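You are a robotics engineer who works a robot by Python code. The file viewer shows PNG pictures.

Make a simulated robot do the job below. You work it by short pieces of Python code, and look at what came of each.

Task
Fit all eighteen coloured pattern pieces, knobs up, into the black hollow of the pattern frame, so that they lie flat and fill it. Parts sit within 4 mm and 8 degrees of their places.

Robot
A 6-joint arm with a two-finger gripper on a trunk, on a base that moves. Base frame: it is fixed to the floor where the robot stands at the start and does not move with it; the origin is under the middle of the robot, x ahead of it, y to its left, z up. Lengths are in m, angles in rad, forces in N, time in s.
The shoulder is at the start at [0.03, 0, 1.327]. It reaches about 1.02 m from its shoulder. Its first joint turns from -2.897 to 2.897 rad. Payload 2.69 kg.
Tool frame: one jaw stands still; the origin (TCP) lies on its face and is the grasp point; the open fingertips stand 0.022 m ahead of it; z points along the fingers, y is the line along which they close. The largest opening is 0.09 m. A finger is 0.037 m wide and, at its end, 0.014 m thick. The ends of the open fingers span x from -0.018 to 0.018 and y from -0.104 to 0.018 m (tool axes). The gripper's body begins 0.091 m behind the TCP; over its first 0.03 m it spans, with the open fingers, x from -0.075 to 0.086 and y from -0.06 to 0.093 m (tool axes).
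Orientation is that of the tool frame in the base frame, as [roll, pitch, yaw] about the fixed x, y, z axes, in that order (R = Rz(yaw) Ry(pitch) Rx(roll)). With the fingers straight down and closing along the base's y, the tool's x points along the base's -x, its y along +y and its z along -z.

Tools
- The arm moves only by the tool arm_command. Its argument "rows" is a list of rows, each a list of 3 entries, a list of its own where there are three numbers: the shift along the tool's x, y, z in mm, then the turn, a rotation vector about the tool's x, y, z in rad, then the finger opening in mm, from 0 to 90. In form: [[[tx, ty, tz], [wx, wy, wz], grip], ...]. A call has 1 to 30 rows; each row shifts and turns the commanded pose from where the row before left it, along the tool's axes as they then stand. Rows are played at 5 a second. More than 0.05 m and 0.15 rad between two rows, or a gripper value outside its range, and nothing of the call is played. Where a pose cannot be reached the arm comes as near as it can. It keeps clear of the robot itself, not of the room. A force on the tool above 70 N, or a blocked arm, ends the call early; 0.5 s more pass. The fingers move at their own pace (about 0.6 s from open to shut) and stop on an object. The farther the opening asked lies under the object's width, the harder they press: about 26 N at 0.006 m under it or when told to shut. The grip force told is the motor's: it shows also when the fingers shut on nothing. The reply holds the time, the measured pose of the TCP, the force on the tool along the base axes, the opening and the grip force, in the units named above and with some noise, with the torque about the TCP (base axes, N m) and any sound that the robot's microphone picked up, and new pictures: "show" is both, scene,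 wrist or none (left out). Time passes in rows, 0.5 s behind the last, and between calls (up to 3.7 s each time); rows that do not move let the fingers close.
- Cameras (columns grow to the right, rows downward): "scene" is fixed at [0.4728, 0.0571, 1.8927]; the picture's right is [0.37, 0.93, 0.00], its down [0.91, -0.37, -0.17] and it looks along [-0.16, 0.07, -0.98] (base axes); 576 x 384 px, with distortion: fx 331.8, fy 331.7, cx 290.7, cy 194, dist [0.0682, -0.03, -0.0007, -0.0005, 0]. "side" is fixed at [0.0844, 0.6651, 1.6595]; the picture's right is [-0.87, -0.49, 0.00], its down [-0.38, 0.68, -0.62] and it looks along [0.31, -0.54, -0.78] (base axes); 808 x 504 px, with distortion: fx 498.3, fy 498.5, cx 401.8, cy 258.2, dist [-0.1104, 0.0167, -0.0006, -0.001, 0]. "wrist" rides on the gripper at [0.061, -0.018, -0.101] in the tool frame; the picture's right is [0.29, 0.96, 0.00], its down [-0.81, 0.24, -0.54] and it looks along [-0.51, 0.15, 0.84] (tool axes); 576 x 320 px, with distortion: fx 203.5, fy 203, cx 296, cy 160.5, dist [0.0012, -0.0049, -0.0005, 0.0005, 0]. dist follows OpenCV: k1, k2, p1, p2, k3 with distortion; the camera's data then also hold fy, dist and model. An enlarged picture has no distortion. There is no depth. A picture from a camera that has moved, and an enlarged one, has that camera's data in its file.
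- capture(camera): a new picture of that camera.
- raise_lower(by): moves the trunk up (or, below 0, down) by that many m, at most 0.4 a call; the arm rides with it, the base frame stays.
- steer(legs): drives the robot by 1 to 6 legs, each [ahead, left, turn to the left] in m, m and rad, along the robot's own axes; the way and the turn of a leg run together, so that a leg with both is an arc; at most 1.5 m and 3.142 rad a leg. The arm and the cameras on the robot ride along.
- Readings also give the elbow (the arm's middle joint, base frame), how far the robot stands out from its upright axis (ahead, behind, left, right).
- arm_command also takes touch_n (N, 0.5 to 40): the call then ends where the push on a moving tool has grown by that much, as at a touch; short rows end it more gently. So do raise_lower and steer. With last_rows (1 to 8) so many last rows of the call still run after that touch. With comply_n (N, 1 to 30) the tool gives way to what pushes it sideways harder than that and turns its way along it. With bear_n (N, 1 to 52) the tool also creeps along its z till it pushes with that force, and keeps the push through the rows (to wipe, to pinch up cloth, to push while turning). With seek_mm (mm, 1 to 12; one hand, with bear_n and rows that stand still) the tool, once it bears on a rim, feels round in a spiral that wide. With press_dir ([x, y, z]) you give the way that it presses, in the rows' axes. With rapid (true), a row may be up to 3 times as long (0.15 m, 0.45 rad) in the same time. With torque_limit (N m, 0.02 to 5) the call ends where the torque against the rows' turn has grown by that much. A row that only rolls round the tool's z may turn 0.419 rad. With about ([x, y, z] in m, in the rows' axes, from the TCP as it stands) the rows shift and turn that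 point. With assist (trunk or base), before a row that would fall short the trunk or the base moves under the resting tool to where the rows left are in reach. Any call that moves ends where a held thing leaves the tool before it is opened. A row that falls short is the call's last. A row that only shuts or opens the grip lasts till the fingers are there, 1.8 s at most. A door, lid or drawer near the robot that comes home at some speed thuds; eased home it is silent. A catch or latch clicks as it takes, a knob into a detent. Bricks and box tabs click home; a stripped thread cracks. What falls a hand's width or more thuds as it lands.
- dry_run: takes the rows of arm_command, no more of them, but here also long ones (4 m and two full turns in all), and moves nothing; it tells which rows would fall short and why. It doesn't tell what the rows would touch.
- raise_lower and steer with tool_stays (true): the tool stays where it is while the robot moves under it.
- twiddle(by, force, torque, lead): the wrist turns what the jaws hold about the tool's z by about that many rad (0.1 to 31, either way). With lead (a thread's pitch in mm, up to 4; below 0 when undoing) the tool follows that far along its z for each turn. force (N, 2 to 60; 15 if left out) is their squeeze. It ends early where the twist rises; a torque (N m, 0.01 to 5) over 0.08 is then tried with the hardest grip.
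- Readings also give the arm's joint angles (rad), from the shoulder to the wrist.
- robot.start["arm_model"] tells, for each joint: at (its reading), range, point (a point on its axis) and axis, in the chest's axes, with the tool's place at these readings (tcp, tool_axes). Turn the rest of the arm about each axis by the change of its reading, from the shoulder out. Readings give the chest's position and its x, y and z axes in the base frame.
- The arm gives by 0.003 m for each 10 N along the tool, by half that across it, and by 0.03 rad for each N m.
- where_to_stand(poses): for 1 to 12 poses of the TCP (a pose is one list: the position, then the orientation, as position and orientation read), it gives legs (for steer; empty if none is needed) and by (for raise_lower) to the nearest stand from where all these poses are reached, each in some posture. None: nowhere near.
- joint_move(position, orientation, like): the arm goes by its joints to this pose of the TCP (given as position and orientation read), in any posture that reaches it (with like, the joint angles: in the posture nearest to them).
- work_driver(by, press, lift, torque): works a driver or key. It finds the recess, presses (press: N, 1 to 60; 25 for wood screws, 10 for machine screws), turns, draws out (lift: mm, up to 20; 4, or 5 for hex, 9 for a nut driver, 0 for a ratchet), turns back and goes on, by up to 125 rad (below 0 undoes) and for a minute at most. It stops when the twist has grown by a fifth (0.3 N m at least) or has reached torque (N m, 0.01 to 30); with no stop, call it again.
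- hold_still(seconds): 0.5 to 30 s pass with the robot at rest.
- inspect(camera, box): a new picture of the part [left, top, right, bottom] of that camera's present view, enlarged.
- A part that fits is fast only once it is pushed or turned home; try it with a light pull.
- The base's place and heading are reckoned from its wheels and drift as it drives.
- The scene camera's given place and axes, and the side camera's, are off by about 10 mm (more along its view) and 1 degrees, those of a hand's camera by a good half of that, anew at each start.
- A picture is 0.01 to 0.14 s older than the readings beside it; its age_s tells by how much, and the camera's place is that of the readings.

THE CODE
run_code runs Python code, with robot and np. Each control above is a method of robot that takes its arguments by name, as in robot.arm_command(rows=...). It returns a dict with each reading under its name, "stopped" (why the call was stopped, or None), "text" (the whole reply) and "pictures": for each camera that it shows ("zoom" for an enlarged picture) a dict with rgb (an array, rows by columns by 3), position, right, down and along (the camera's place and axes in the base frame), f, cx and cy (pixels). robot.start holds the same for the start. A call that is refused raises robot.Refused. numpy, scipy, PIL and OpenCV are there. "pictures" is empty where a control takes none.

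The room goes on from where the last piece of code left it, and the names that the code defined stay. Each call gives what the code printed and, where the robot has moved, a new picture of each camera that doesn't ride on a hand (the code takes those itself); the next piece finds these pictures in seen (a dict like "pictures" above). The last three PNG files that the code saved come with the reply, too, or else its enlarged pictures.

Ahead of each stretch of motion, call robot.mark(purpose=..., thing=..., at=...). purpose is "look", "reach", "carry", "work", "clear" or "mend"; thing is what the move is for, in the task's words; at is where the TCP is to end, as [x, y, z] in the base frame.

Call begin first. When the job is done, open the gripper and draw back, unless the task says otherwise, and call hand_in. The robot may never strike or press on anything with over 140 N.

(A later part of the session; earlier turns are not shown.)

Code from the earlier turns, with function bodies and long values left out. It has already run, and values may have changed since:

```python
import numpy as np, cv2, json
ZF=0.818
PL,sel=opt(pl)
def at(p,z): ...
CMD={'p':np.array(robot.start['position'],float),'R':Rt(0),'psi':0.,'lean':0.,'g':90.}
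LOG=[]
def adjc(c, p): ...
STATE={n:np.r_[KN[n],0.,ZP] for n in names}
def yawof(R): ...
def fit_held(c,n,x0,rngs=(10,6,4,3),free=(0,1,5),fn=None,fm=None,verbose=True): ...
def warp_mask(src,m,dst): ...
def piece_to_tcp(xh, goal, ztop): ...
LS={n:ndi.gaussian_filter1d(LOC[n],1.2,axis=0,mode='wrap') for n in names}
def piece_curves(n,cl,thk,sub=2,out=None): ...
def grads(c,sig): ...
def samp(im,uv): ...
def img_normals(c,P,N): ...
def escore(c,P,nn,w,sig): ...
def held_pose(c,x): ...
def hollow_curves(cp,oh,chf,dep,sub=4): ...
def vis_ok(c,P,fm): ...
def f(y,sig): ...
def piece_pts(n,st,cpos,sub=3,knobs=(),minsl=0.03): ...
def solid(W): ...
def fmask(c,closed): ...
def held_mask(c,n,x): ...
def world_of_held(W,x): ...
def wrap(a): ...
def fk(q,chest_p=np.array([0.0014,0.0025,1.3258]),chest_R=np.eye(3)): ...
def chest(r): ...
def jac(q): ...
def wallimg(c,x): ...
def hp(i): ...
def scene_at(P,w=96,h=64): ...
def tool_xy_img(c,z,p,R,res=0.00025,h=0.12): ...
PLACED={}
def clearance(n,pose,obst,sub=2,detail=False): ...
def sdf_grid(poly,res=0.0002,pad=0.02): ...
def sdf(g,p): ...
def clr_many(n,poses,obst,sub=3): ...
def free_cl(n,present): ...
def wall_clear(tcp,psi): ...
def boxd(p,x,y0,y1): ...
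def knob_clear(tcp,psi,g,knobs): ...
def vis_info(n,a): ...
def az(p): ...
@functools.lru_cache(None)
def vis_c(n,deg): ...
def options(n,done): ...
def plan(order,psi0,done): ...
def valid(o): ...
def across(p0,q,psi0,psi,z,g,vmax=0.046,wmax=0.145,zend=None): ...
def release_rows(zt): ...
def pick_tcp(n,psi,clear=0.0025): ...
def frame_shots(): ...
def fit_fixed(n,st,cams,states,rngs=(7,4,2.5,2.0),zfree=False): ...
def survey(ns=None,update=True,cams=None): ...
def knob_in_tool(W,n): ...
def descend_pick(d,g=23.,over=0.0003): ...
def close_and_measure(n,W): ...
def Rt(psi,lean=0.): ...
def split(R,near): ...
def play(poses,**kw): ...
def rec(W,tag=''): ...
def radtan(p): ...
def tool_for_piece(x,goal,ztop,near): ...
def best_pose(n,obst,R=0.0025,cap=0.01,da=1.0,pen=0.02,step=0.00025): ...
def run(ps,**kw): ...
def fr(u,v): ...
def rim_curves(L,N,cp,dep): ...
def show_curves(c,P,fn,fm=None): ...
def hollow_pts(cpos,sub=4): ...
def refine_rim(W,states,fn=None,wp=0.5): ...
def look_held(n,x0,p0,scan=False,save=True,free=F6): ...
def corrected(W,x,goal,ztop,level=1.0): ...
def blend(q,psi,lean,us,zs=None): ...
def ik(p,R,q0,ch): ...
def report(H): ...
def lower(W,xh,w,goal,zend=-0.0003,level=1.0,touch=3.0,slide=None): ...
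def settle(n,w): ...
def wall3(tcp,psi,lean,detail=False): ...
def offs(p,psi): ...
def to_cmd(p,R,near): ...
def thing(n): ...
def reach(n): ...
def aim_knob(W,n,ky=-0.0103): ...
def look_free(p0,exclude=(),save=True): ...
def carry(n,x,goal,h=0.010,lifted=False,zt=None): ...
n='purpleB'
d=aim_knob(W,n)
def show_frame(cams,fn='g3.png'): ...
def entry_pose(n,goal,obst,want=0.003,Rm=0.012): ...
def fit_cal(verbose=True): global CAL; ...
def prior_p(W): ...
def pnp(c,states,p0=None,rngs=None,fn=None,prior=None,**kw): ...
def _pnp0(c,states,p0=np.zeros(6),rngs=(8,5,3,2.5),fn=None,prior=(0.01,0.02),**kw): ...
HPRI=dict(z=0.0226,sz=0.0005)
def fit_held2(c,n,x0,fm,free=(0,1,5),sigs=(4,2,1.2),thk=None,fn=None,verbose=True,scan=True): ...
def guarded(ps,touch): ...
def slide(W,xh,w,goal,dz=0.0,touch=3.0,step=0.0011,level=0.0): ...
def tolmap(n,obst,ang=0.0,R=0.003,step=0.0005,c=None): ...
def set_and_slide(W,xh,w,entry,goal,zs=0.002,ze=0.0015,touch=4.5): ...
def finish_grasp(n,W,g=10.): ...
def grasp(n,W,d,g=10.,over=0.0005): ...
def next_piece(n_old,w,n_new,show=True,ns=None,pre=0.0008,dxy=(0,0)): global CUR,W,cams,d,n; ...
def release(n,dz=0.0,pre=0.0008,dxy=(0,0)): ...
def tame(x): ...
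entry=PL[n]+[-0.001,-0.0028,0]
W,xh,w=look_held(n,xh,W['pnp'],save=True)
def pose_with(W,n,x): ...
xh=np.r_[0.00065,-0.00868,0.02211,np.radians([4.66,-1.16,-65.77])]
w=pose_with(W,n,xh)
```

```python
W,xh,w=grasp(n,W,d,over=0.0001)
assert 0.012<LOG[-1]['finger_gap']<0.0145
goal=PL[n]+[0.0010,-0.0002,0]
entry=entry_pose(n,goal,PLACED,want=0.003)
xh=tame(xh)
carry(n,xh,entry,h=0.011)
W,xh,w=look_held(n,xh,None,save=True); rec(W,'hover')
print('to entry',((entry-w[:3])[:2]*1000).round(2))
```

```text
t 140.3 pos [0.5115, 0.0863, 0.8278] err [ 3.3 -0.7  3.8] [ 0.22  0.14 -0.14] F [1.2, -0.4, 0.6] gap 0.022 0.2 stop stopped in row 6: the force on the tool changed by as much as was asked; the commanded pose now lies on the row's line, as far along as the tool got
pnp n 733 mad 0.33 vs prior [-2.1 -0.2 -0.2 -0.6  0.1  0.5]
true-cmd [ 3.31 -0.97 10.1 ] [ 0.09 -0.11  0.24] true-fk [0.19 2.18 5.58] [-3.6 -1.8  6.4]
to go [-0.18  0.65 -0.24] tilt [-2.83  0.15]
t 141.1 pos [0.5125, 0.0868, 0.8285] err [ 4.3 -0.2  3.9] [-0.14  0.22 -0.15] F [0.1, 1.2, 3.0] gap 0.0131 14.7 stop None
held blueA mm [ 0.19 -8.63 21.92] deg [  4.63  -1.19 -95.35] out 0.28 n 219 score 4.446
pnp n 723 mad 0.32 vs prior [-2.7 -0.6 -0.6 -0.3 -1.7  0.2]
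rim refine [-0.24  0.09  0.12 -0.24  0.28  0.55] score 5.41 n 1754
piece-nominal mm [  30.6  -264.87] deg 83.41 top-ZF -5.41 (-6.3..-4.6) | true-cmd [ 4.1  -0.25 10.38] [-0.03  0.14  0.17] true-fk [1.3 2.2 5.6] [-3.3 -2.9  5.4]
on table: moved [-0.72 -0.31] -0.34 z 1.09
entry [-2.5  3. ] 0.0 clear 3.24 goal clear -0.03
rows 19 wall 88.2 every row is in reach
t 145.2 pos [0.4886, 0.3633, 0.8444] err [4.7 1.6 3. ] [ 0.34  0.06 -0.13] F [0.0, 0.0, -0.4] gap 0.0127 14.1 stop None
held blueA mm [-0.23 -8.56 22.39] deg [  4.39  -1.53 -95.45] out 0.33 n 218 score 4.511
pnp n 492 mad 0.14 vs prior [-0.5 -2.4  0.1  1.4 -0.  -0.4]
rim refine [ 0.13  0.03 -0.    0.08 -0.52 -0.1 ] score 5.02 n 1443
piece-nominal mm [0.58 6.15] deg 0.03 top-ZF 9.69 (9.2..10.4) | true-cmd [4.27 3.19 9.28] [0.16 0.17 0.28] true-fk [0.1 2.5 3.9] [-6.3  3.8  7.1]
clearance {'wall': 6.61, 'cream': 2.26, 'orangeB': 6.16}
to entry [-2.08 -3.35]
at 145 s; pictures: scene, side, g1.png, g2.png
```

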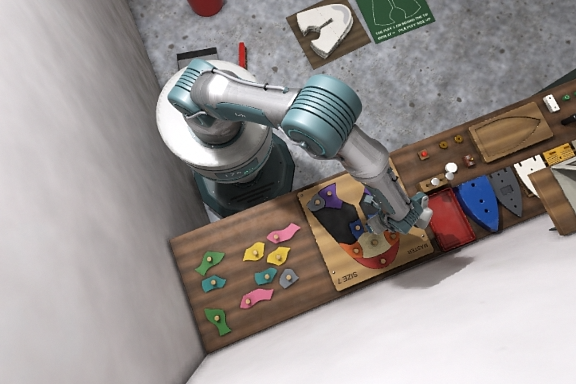

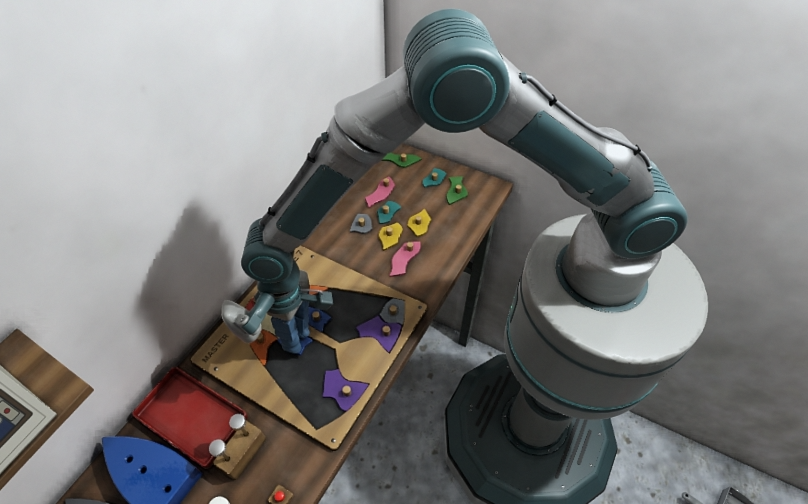

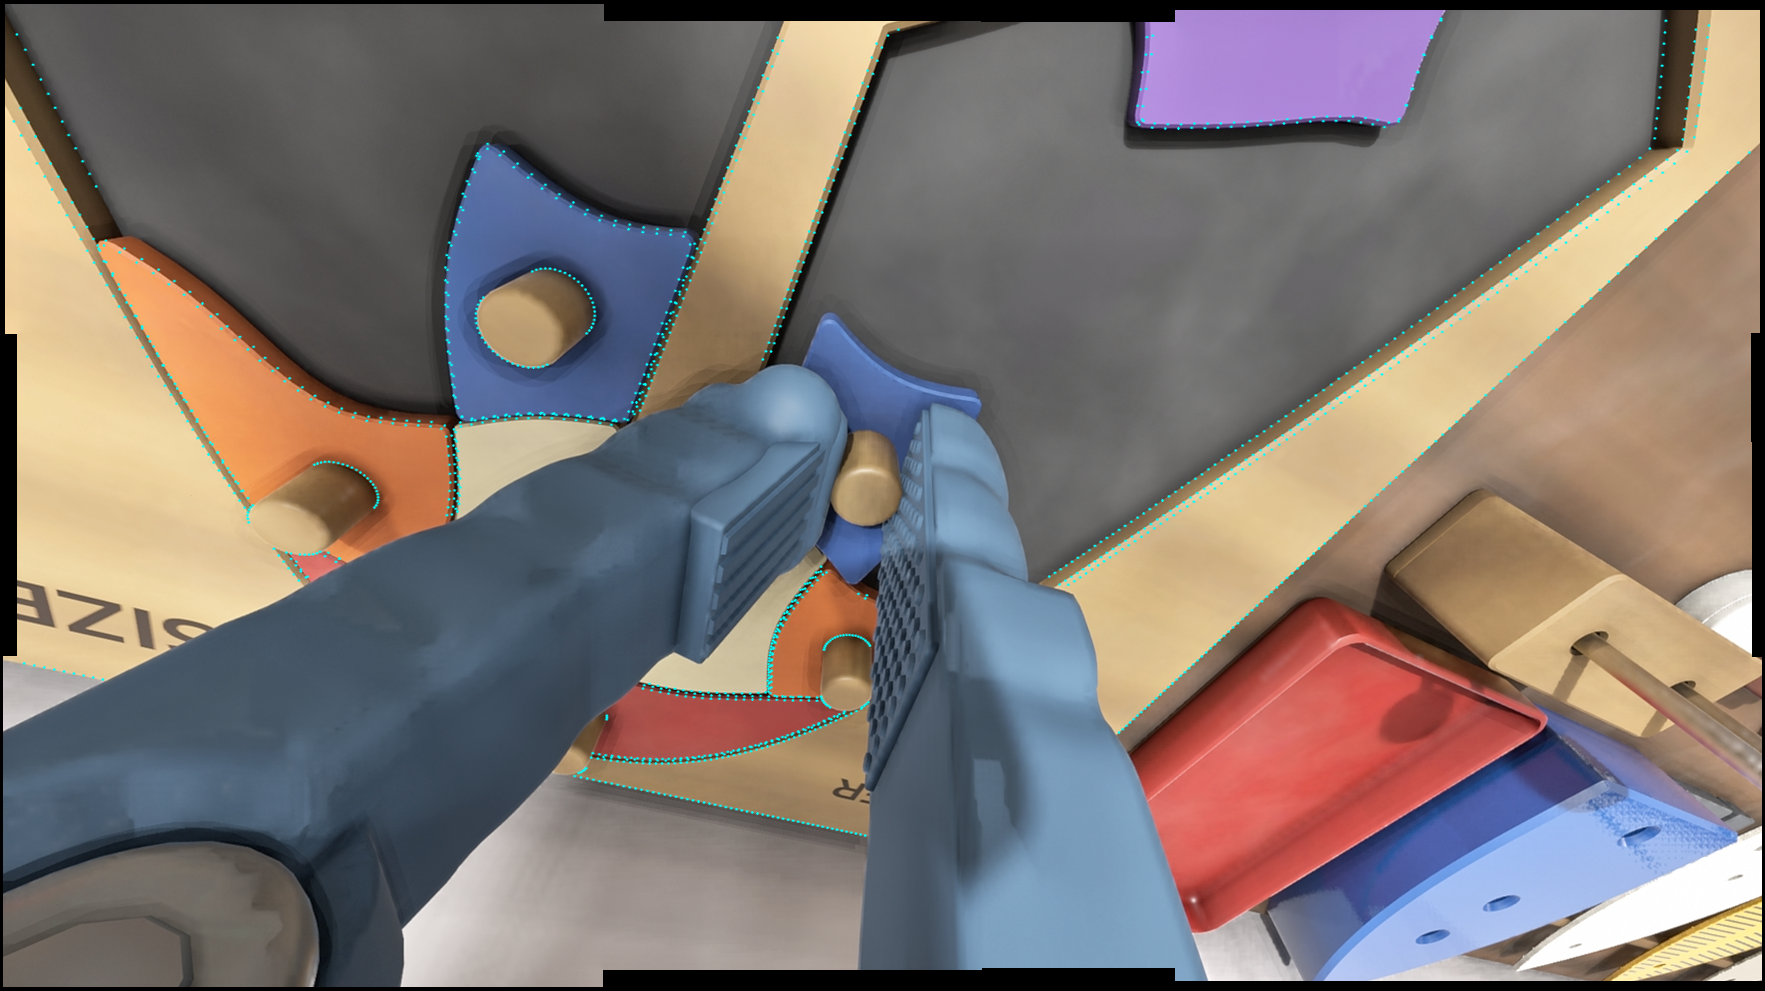

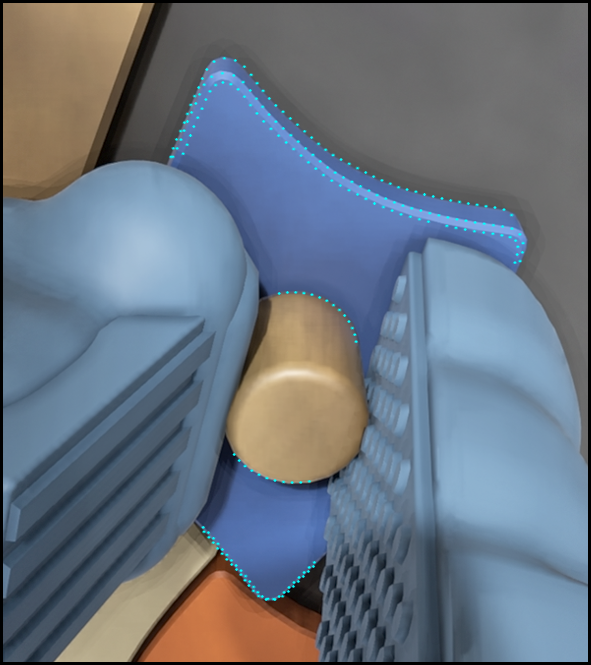

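```python
entry=PL[n]+[-0.0002,0.0045,0]
xk=xh.copy()
r=set_and_slide(W,xh,w,entry,PL[n]+[0.0011,0.0009,0],zs=0.0022,ze=0.0018)
HPRI['seated']=True
W,xh,w=look_held(n,xh,W['pnp'],save=True); rec(W,'slid')
wk=pose_with(W,n,xk)
```

```text
t 147.1 pos [0.4899, 0.3592, 0.8365] err [5.  2.7 3. ] [0.1  0.23 0.01] F [-0.1, 0.6, -0.2] gap 0.0127 14.0 stop None
held blueA mm [-0.01 -8.62 22.14] deg [  4.08  -1.15 -95.43] out 0.38 n 167 score 4.494
pnp n 494 mad 0.15 vs prior [-0.  -2.5  0.4  0.8  0.4 -0.5]
rim refine [ 0.08 -0.   -0.01 -0.03 -0.35  0.05] score 5.07 n 1381
piece-nominal mm [1.08 0.29] deg 0.08 top-ZF 2.51 (2.2..2.8) | true-cmd [4.51 2.78 9.71] [-0.05  0.33  0.32] true-fk [-0.   3.   3.6] [-5.5  3.4  7.4]
clearance {'wall': 0.73, 'cream': 0.07, 'orangeB': 5.71}
with kept in-hand pose: off [1.28 0.4 ] deg 0.05 top-ZF 2.26 (2.1..2.4) {'wall': 0.84, 'cream': -0.09, 'orangeB': 5.49}
at 147 s; pictures: scene, side, g1.png, g2.png
```

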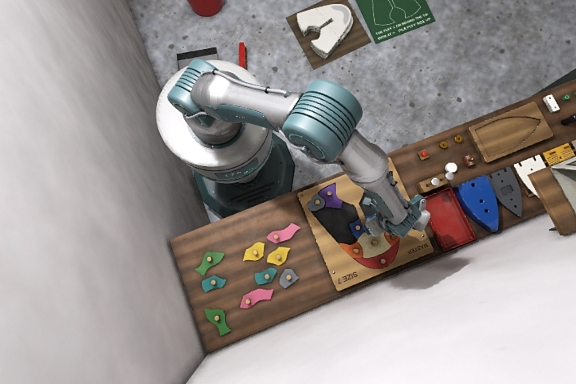

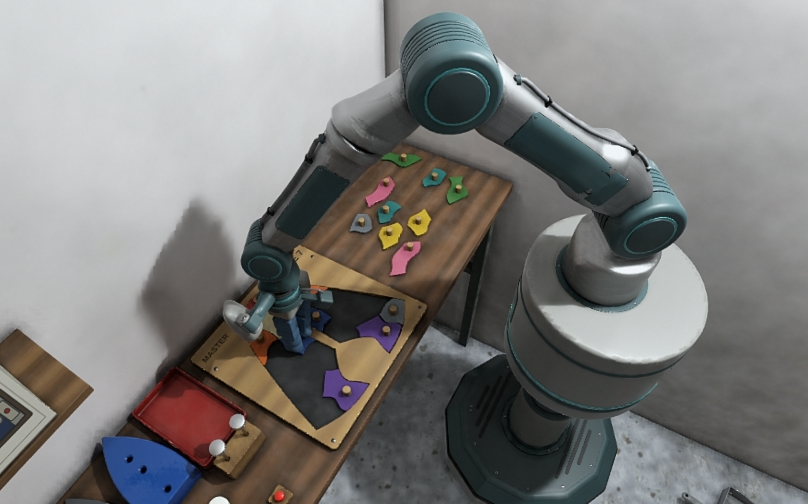

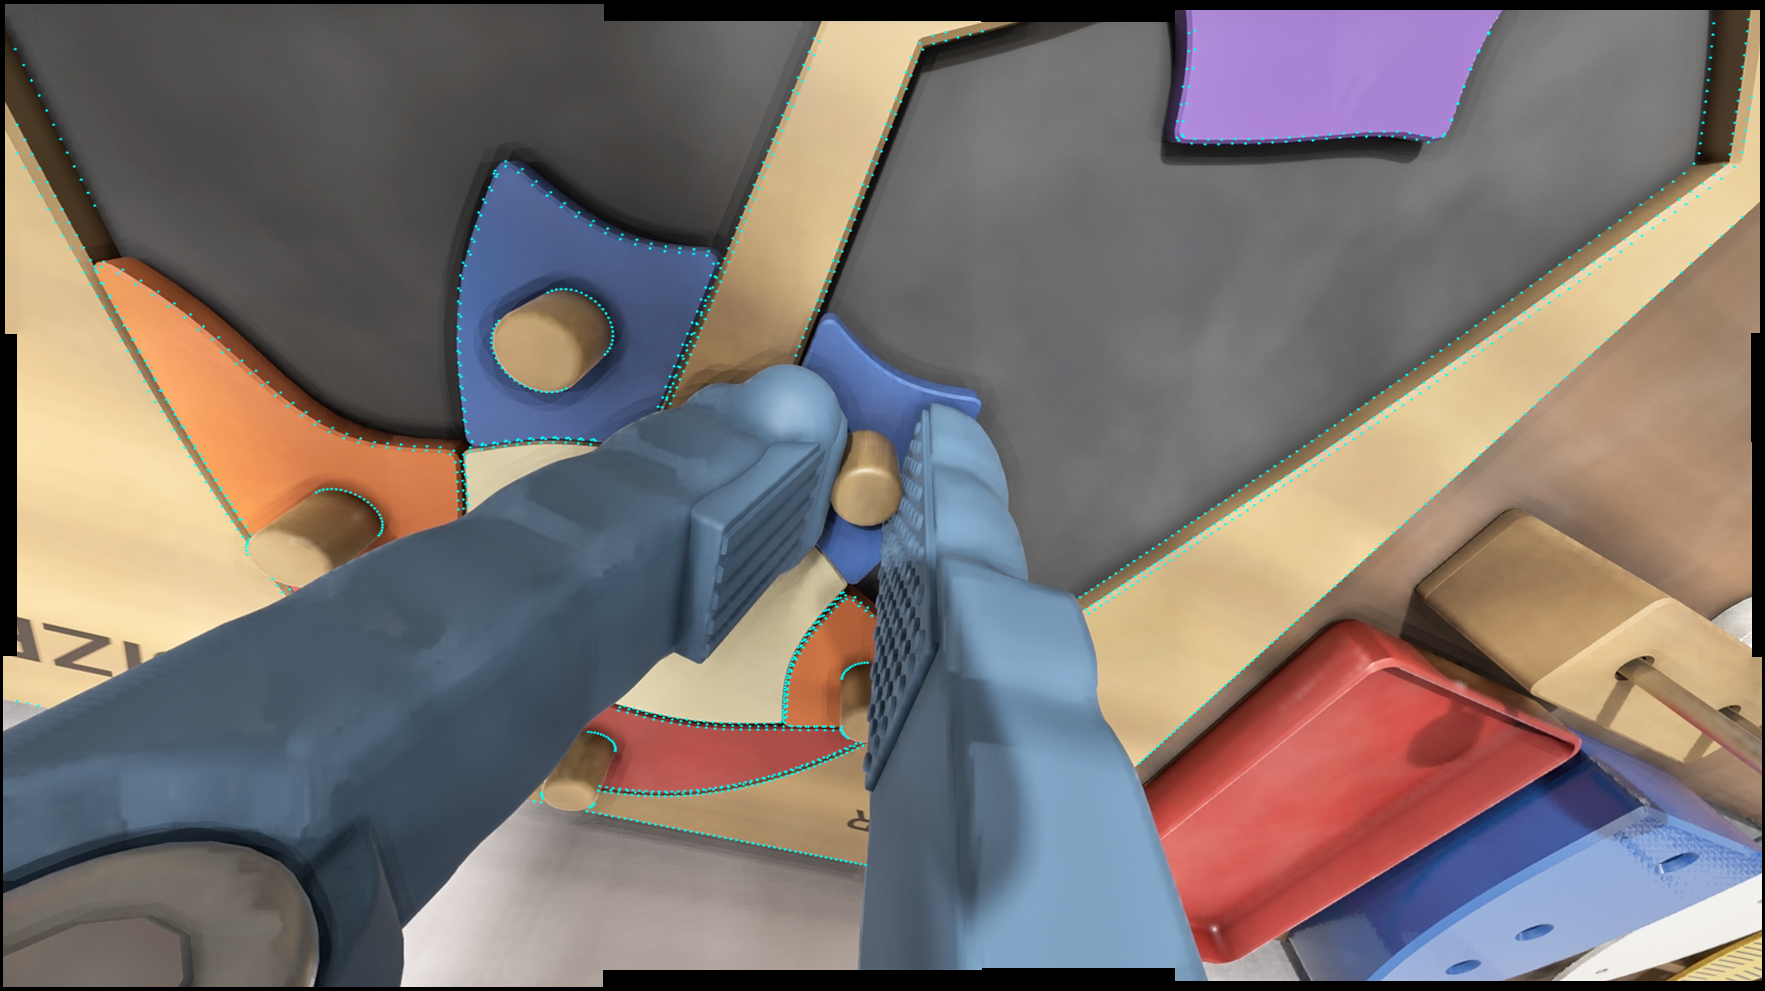

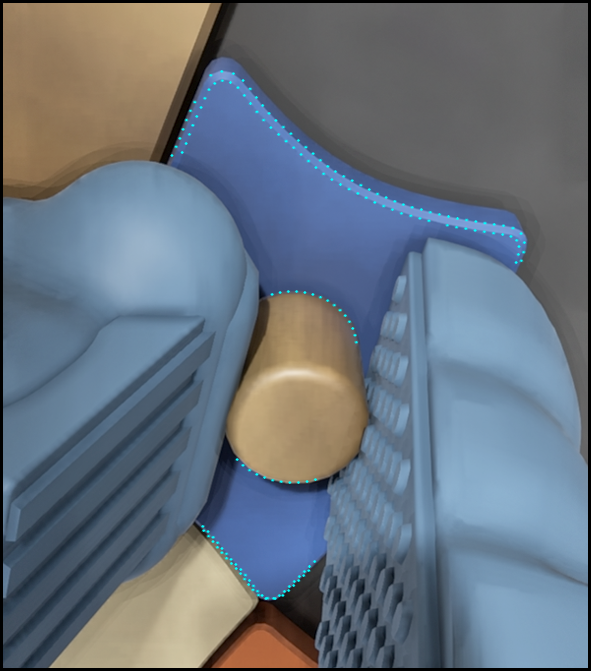

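```python
next_piece('blueA',wk,'tealB',pre=0.0,dxy=(0.0,-0.0002))
tolmap('tealB',PLACED)
```

```text
t 148.9 pos [0.4889, 0.3592, 0.8594] err [5.7 1.6 1.9] [ 0.05  0.17 -0.04] F [-0.4, -0.3, 0.2] gap 0.0202 0.1 stop None
rows 18 wall 41.2 every row is in reach
t 153.3 pos [0.4829, -0.1844, 0.8468] err [0.1 3.1 1.5] [ 0.17  0.23 -0.4 ] F [0.3, 0.0, -0.1] gap 0.0222 0.0 stop None
greyA    off [-0.63 -1.06] -0.17 moved [ 0.01 -0.01] -0.02 z -0.23 [0.7, 0.94]
purpleA  off [0.73 0.5 ] 0.46 moved [0.02 0.01] 0.01 z -0.09 [0.88, 0.75]
red      off [ 0.82 -0.27] -0.64 moved [-0.08 -0.  ] -0.02 z 0.13 [0.33, 0.67]
purpleB  off [-0.69  0.34] 0.13 moved [-0.   -0.02] -0.0 z -0.31 [0.92, 0.92]
cream    off [ 0.55 -0.22] 0.2 moved [ 0.13 -0.1 ] -0.02 z -0.52 [0.79, 0.99]
orangeA  off [ 0.26 -0.33] 0.26 moved [0.01 0.  ] -0.0 z -0.21 [0.5, 0.69]
orangeB  off [ 2.16 -0.68] -0.51 moved [-0.01  0.02] 0.05 z -0.60 [0.74, 0.55]
blueB    off [0.83 0.55] 0.01 moved [-0. -0.] -0.06 z -0.43 [0.8, 0.74]
blueA    off [ 1.15 -0.39] 0.45 moved [-0.13 -0.59] 0.4 z -0.31 [0.63, 0.67]
pnp n 259 mad 0.3 vs prior [ 0.6 -0.4 -1.8 -0.1 -0.2  0.7]
true-cmd [3.98 1.69 7.85] [0.18 0.43 0.01] true-fk [2.29 2.18 7.17] [-1.3  4.6  6. ]
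to go [ -1.34  -1.55 -18.68] tilt [-2.75  0.08]
   y: -3.0 -2.5 -2.0 -1.5 -1.0 -0.5  0.0  0.5  1.0  1.5  2.0  2.5  3.0
-3.0     .    .    .    .    .    .    .    .    .    .    .    .    .
-2.5     .    .    .    .    .    .    .    .    .    .    .    .    .
-2.0     .    .    .    .    .    .    .    .    .    .    .    .    .
-1.5     .    .    .    .    .    . -0.4 -0.1 -0.4    .    .    .    .
-1.0     .    .    .    .    . -0.4 -0.0  0.3 -0.1 -0.4    .    .    .
-0.5     .    .    .    . -0.4  0.0  0.3  0.6  0.2 -0.2    .    .    .
 0.0     .    .    .    . -0.4  0.1  0.6  0.9  0.5  0.1 -0.3    .    .
 0.5     .    .    .    . -0.4  0.1  0.6  0.9  0.7  0.3 -0.1    .    .
 1.0     .    .    .    .    .  0.0  0.5  0.4  0.3  0.1 -0.0 -0.3    .
 1.5     .    .    .    .    .  0.0  0.1 -0.1 -0.2 -0.4    .    .    .
 2.0     .    .    .    .    . -0.3 -0.4    .    .    .    .    .    .
 2.5     .    .    .    .    .    .    .    .    .    .    .    .    .
 3.0     .    .    .    .    .    .    .    .    .    .    .    .    .
at 153 s; pictures: scene, side, g3.png
```

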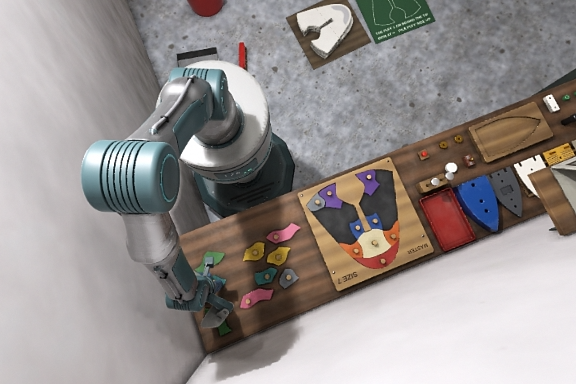

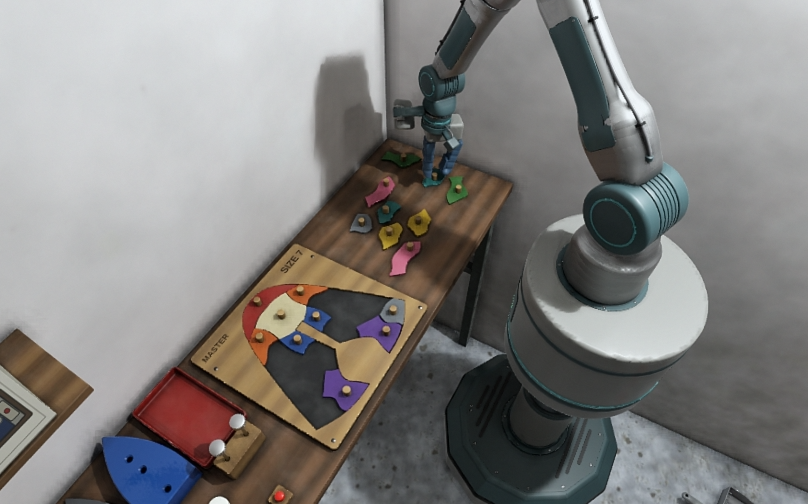

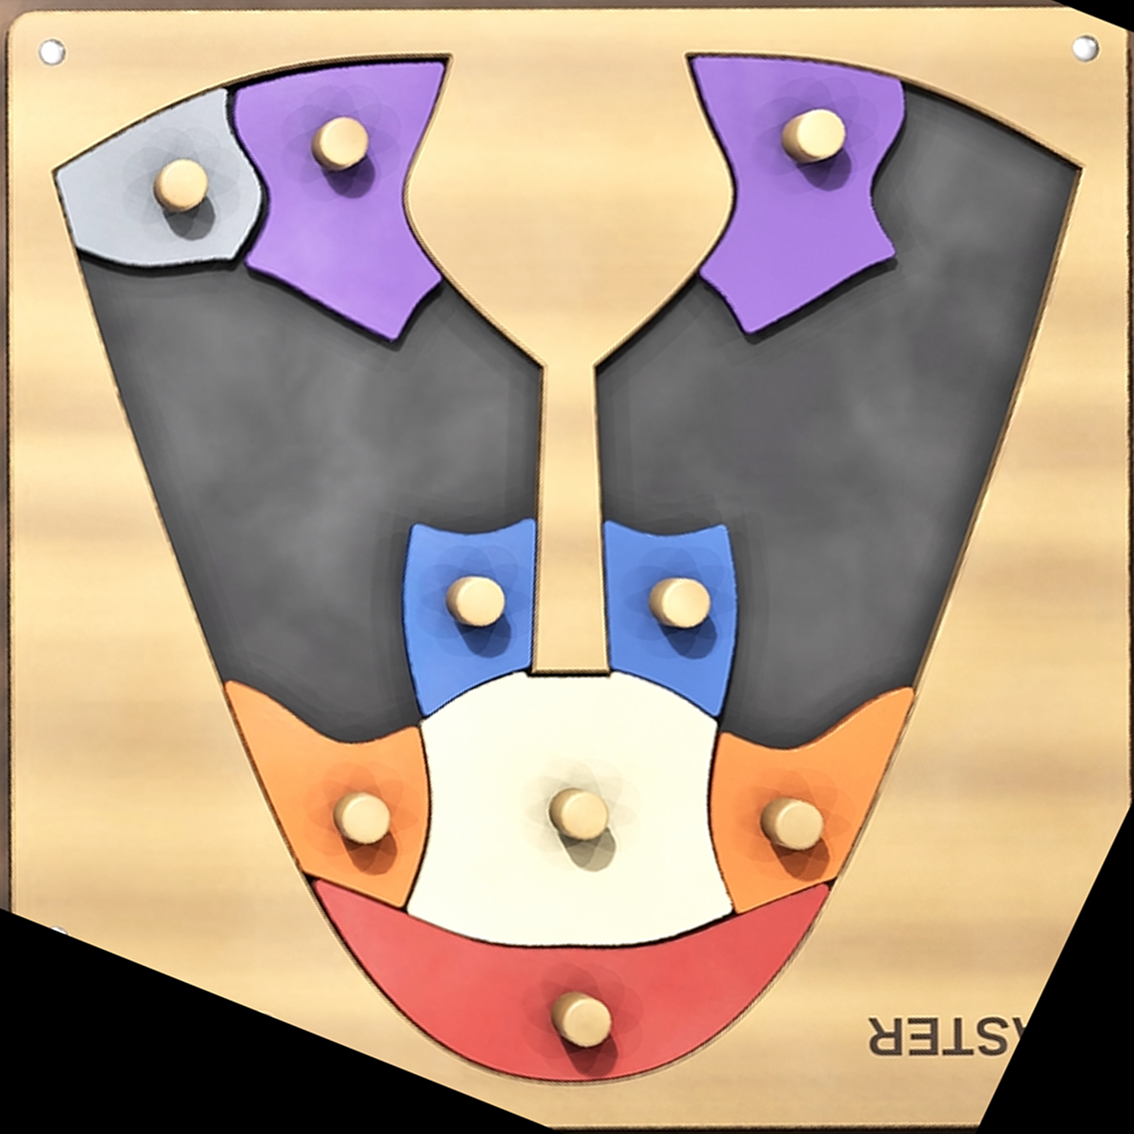

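```python
W,xh,w=grasp(n,W,d)
assert 0.012<LOG[-1]['finger_gap']<0.0145
goal=PL[n]+[0.0008,0.0001,0]
entry=entry_pose(n,goal,PLACED,want=0.003)
print(clearance(n,entry,PLACED,detail=True))
for u in np.linspace(0,1,7): print(round(u,2),clearance(n,goal+(entry-goal)*u,PLACED,detail=True))
```

```text
t 155.2 pos [0.4849, -0.1872, 0.8278] err [3.5 1.9 2.3] [ 0.17  0.23 -0.4 ] F [0.2, 0.2, 1.3] gap 0.0222 0.1 stop stopped in row 6: the force on the tool changed by as much as was asked; the commanded pose now lies on the row's line, as far along as the tool got
pnp n 238 mad 0.31 vs prior [ 0.3 -0.2 -1.6 -0.4  0.1 -0.4]
true-cmd [4.98 0.64 8.1 ] [ 0.22  0.42 -0.02] true-fk [2.41 1.72 7.11] [-1.8  4.5  7.1]
to go [-1.    1.03  0.06] tilt [-2.78  0.1 ]
t 155.8 pos [0.4833, -0.1891, 0.8274] err [ 1.9 -0.   1.1] [ 0.19  0.39 -0.4 ] F [-0.2, 0.5, 0.8] gap 0.0127 11.8 stop None
held tealB mm [ 0.24 -7.67 22.8 ] deg [ 2.94 -0.77 54.12] out 0.22 n 251 score 4.446
pnp n 222 mad 0.33 vs prior [ 0.3  0.2 -1.5 -0.7 -0.2  0.4]
rim refine [-0.35 -0.66 -0.11 -3.03  0.74  1.72] score 4.63 n 518
piece-nominal mm [  51.28 -541.22] deg -85.26 top-ZF -6.77 (-7.0..-6.4) | true-cmd [4.09 0.84 8.13] [ 0.34  0.4  -0.06] true-fk [2.2 1.4 7.2] [-2.1  0.8  5.1]
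on table: moved [1.97 1.08] 3.93 z -0.27
entry [-0.5  0.5] 0.0 clear 1.01 goal clear 0.66
{'wall': 1.18, 'purpleB': 1.0, 'blueA': 1.04}
0.0 {'wall': 0.66, 'purpleB': 1.67, 'blueA': 0.75}
0.17 {'wall': 0.76, 'purpleB': 1.56, 'blueA': 0.79}
0.33 {'wall': 0.83, 'purpleB': 1.45, 'blueA': 0.84}
0.5 {'wall': 0.91, 'purpleB': 1.34, 'blueA': 0.89}
0.67 {'wall': 0.99, 'purpleB': 1.23, 'blueA': 0.96}
0.83 {'wall': 1.08, 'purpleB': 1.11, 'blueA': 0.99}
1.0 {'wall': 1.18, 'purpleB': 1.0, 'blueA': 1.04}
at 156 s; pictures: scene, side, 1687_zoom.png, 1688_zoom.png, 1689_zoom.png
```

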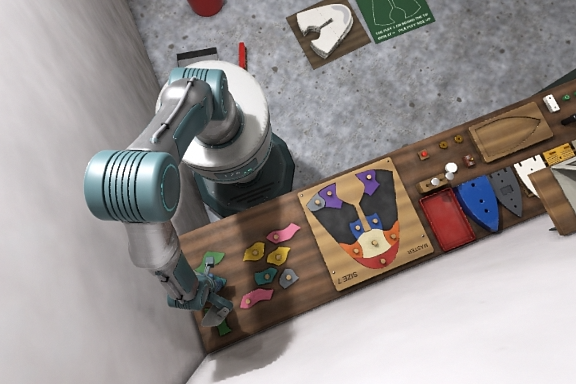

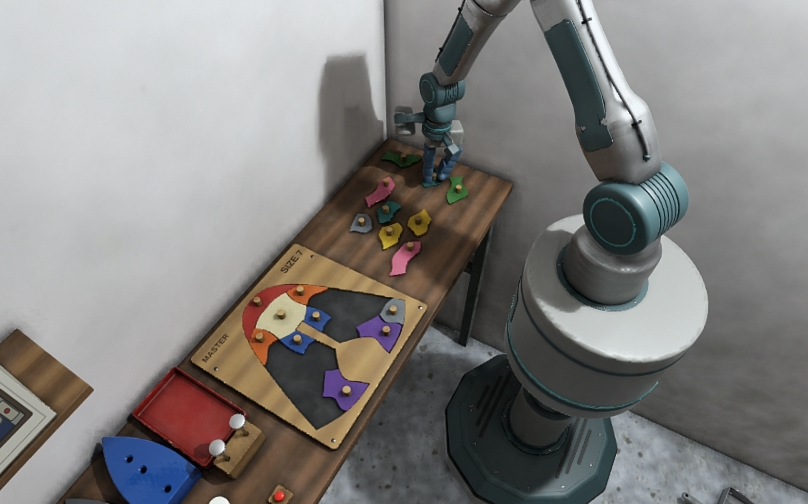

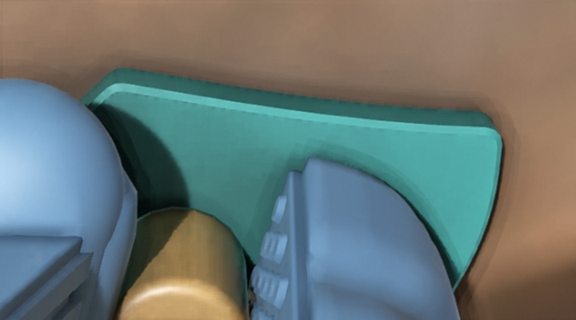

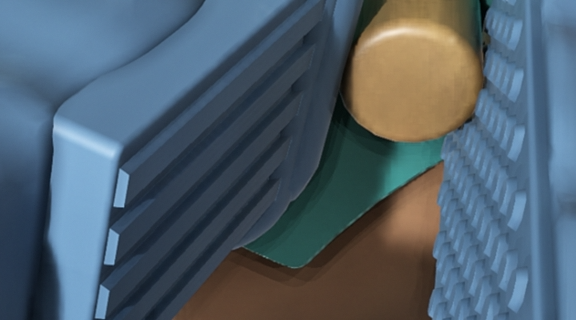

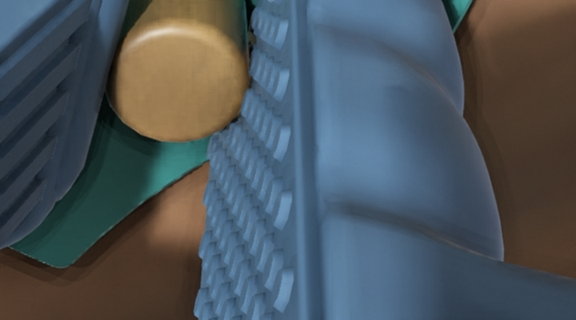

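```python
goal=PL[n]+[0.0003,0.0006,0]
xh=tame(xh)
carry(n,xh,goal,h=0.011)
W,xh,w=look_held(n,xh,None,save=True); rec(W,'hover')
print('to goal',((goal-w[:3])[:2]*1000).round(2))
```

```text
rows 21 wall 39.7 every row is in reach
t 161.1 pos [0.4281, 0.3571, 0.8456] err [4.8 2.1 4.1] [ 0.22  0.16 -0.44] F [-0.2, -0.2, 0.6] gap 0.0127 11.9 stop None
held tealB mm [ 0.17 -7.66 22.94] deg [ 2.67 -0.85 54.19] out 0.19 n 250 score 4.653
pnp n 709 mad 0.3 vs prior [-0.5  0.1  0.1 -0.1 -0.8  0.7]
rim refine [ 0.02 -0.1   0.03 -0.47 -0.29  0.41] score 5.33 n 1776
piece-nominal mm [1.39 2.87] deg -0.17 top-ZF 11.27 (11.0..11.7) | true-cmd [ 3.78  2.24 11.13] [-0.    0.26 -0.11] true-fk [1.6 3.2 5.4] [-5.3  0.8  5.2]
clearance {'wall': 3.34, 'purpleB': -0.39, 'blueA': -0.67}
to goal [-1.09 -2.27]
at 161 s; pictures: scene, side, g1.png, g2.png
```

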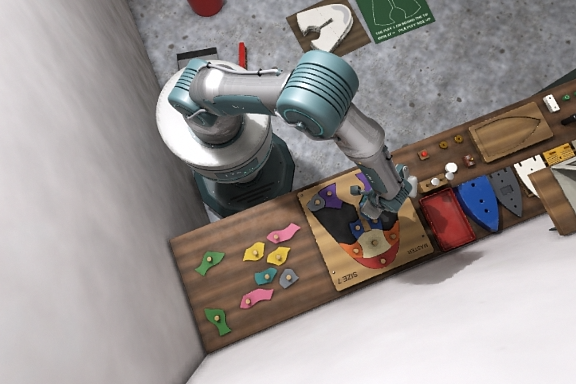

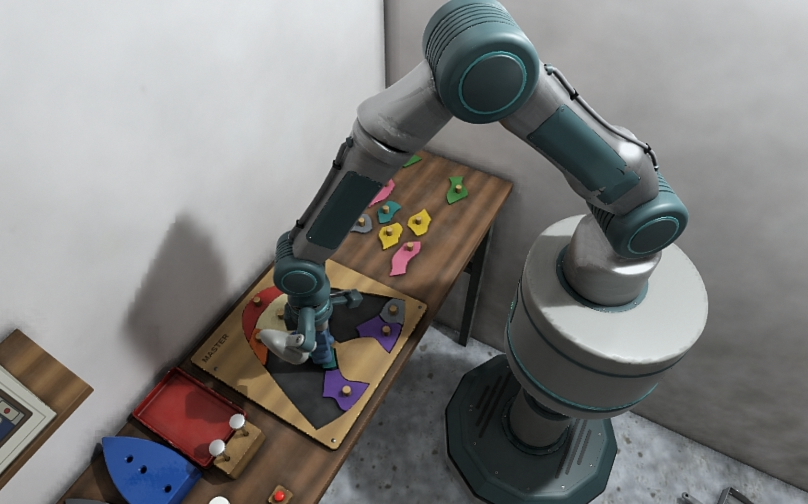

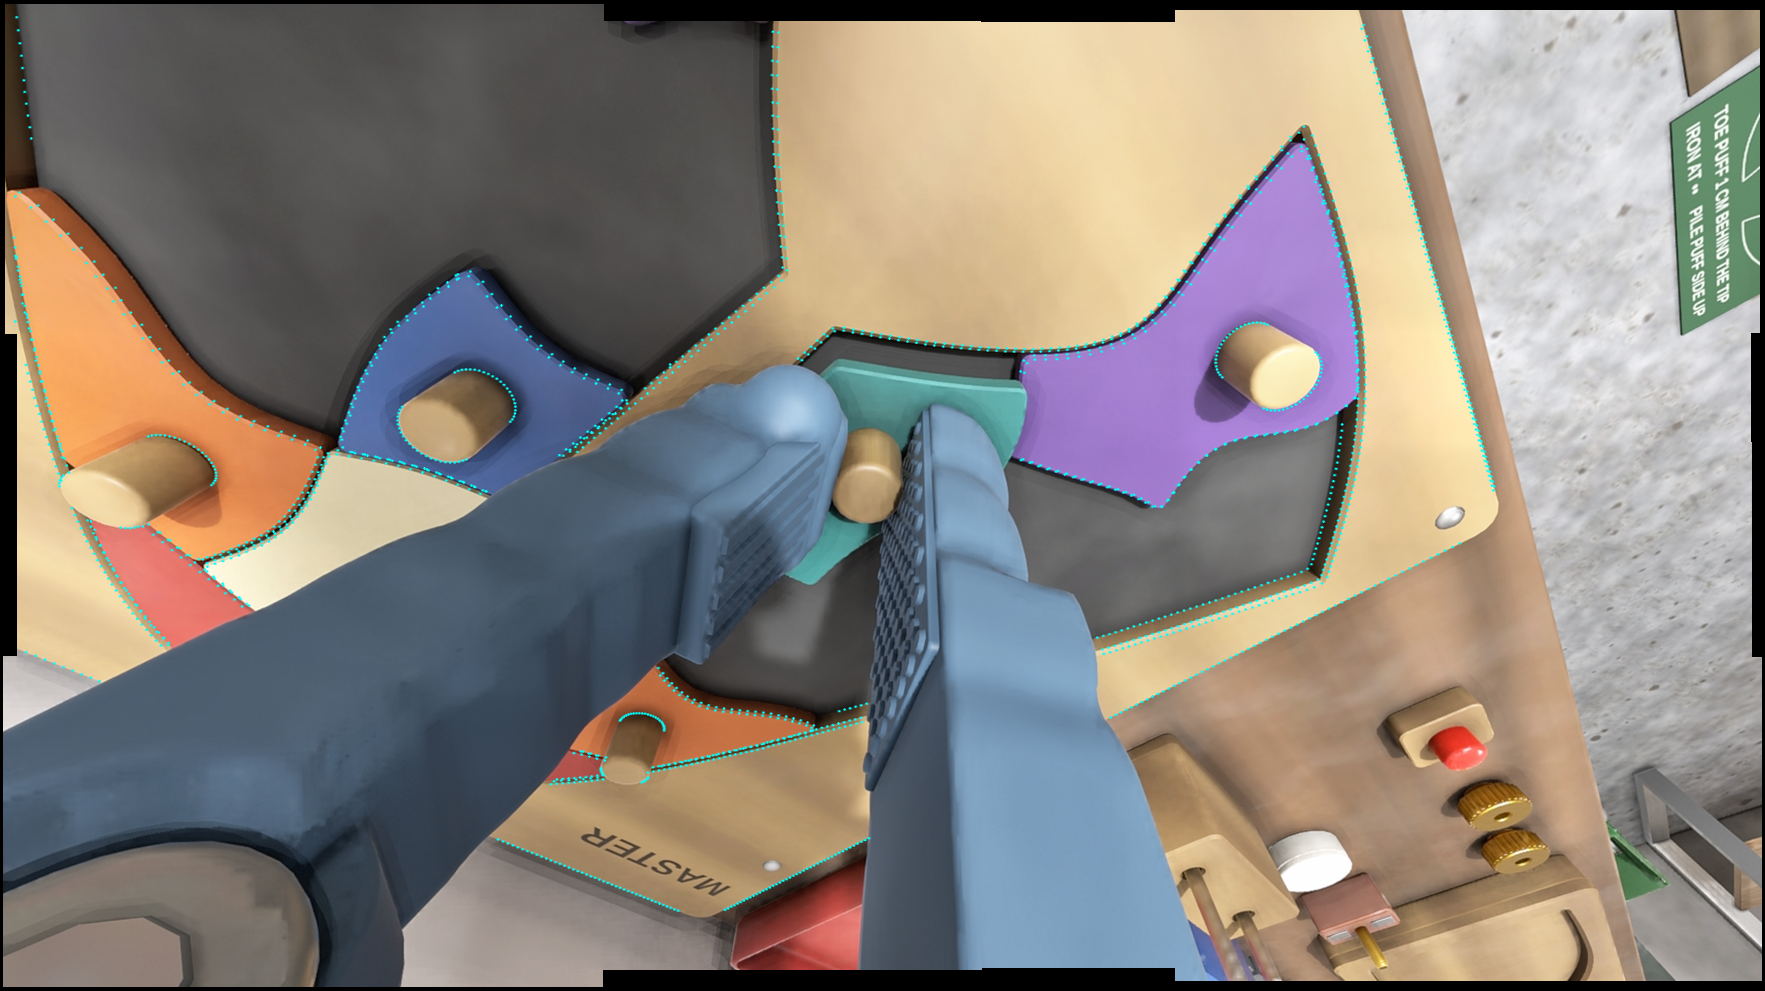

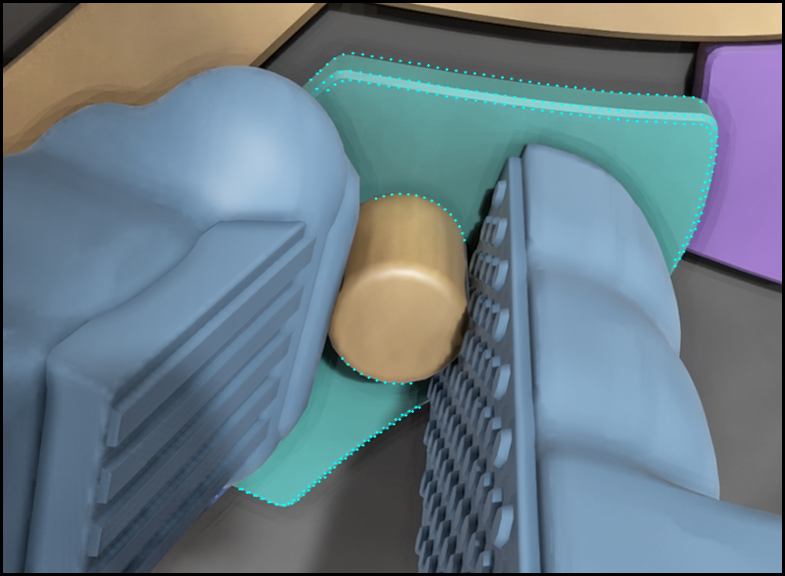

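```python
def lineup(W,xh,goal,top=0.0082,level=1.0):
    q,psi,lean=corrected(W,xh,goal,ZF+top,level=level)
    return play(blend(q,psi,lean,[0.75,1.0],[0.45,1.0]))
xk=xh.copy()
lineup(W,xh,goal+[0.0002,0.0003,0],top=0.0085)
W,xh,w=look_held(n,xh,W['pnp'],save=False); rec(W,'hover2')
print('to goal',((goal-w[:3])[:2]*1000).round(2))
```

```text
t 162.0 pos [0.4256, 0.3561, 0.8408] err [3.2 2.7 2.2] [-0.15  0.38 -0.15] F [0.0, 0.7, 0.1] gap 0.0127 12.0 stop None
held tealB mm [ 0.17 -7.67 22.94] deg [ 2.6  -0.84 54.22] out 0.18 n 250 score 4.601
pnp n 718 mad 0.31 vs prior [-0.7 -0.4  0.1 -0.2  0.1 -0.7]
rim refine [-0.01 -0.12  0.04 -0.56 -0.11  0.15] score 5.32 n 1770
piece-nominal mm [0.1  1.08] deg 0.37 top-ZF 7.59 (7.4..7.7) | true-cmd [ 3.39  2.52 10.21] [-0.3   0.36  0.22] true-fk [1.4 2.8 5. ] [-5.1  0.6  7.2]
clearance {'wall': 1.45, 'purpleB': 0.55, 'blueA': 1.1}
to goal [ 0.2  -0.48]
at 162 s; pictures: scene, side, 1736_zoom.png, 1737_zoom.png, 1738_zoom.png
```

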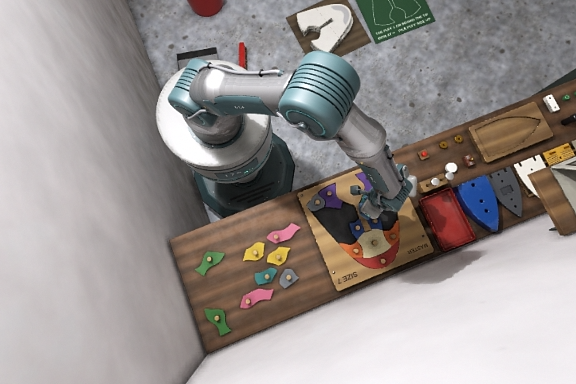

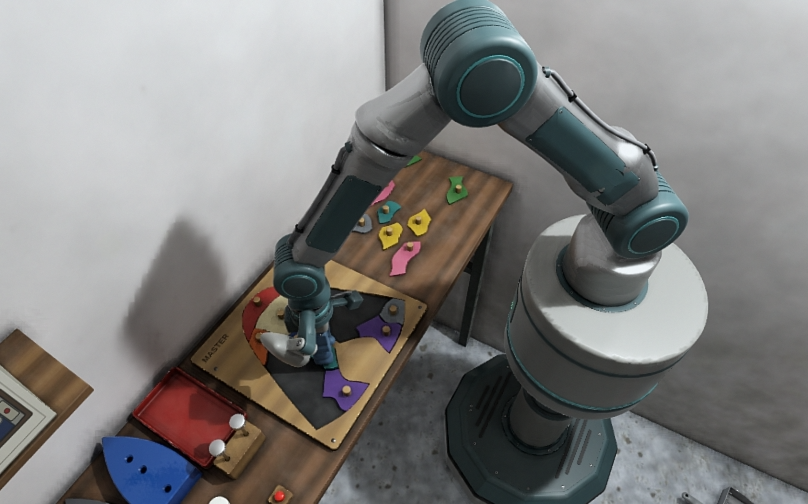

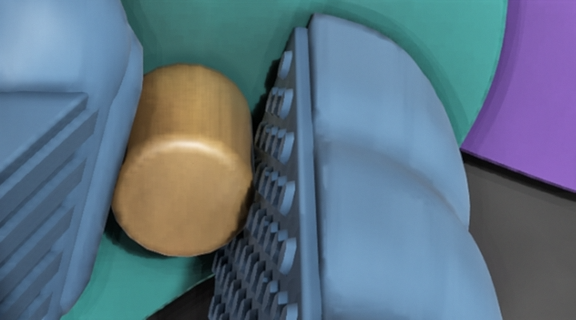

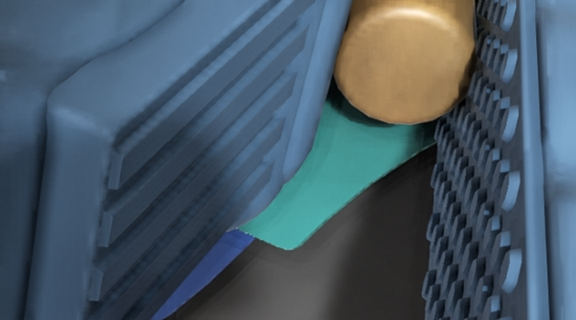

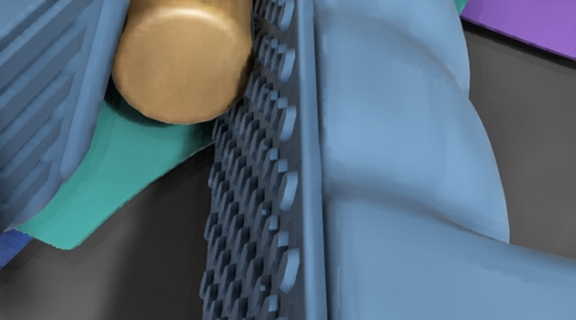

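```python
r=lower(W,xh,w,PL[n]+[0.0004,0.0006,np.radians(0.2)],zend=0.0006,level=0.3,touch=3.5)
HPRI['seated']=True
W,xh,w=look_held(n,xh,W['pnp'],save=True); rec(W,'down')
wk=pose_with(W,n,xk)
```

```text
t 163.3 pos [0.4254, 0.3546, 0.8343] err [2.7 1.7 2.7] [ 0.35  0.2  -0.5 ] F [2.7, 1.7, -0.5] gap 0.0127 11.2 stop None
held tealB mm [ 0.41 -7.73 22.62] deg [ 2.72 -0.58 54.21] out 0.25 n 202 score 5.74
pnp n 673 mad 0.17 vs prior [-0.1 -0.4  0.   0.4 -0.4  0.6]
rim refine [-0.05 -0.14  0.05 -0.68 -0.01  0.54] score 5.32 n 1645
piece-nominal mm [-0.74 -0.06] deg -0.12 top-ZF 0.3 (0.2..0.3) | true-cmd [2.38 1.94 9.61] [ 0.05  0.22 -0.1 ] true-fk [1.  3.  5.1] [-5.2  1.5  5.6]
clearance {'wall': 0.12, 'purpleB': 0.78, 'blueA': 2.24}
with kept in-hand pose: off [-0.59  0.14] deg -0.15 top-ZF -0.02 (-0.1..0.1) {'wall': 0.36, 'purpleB': 0.76, 'blueA': 2.04}
at 163 s; pictures: scene, side, g1.png, g2.png
```

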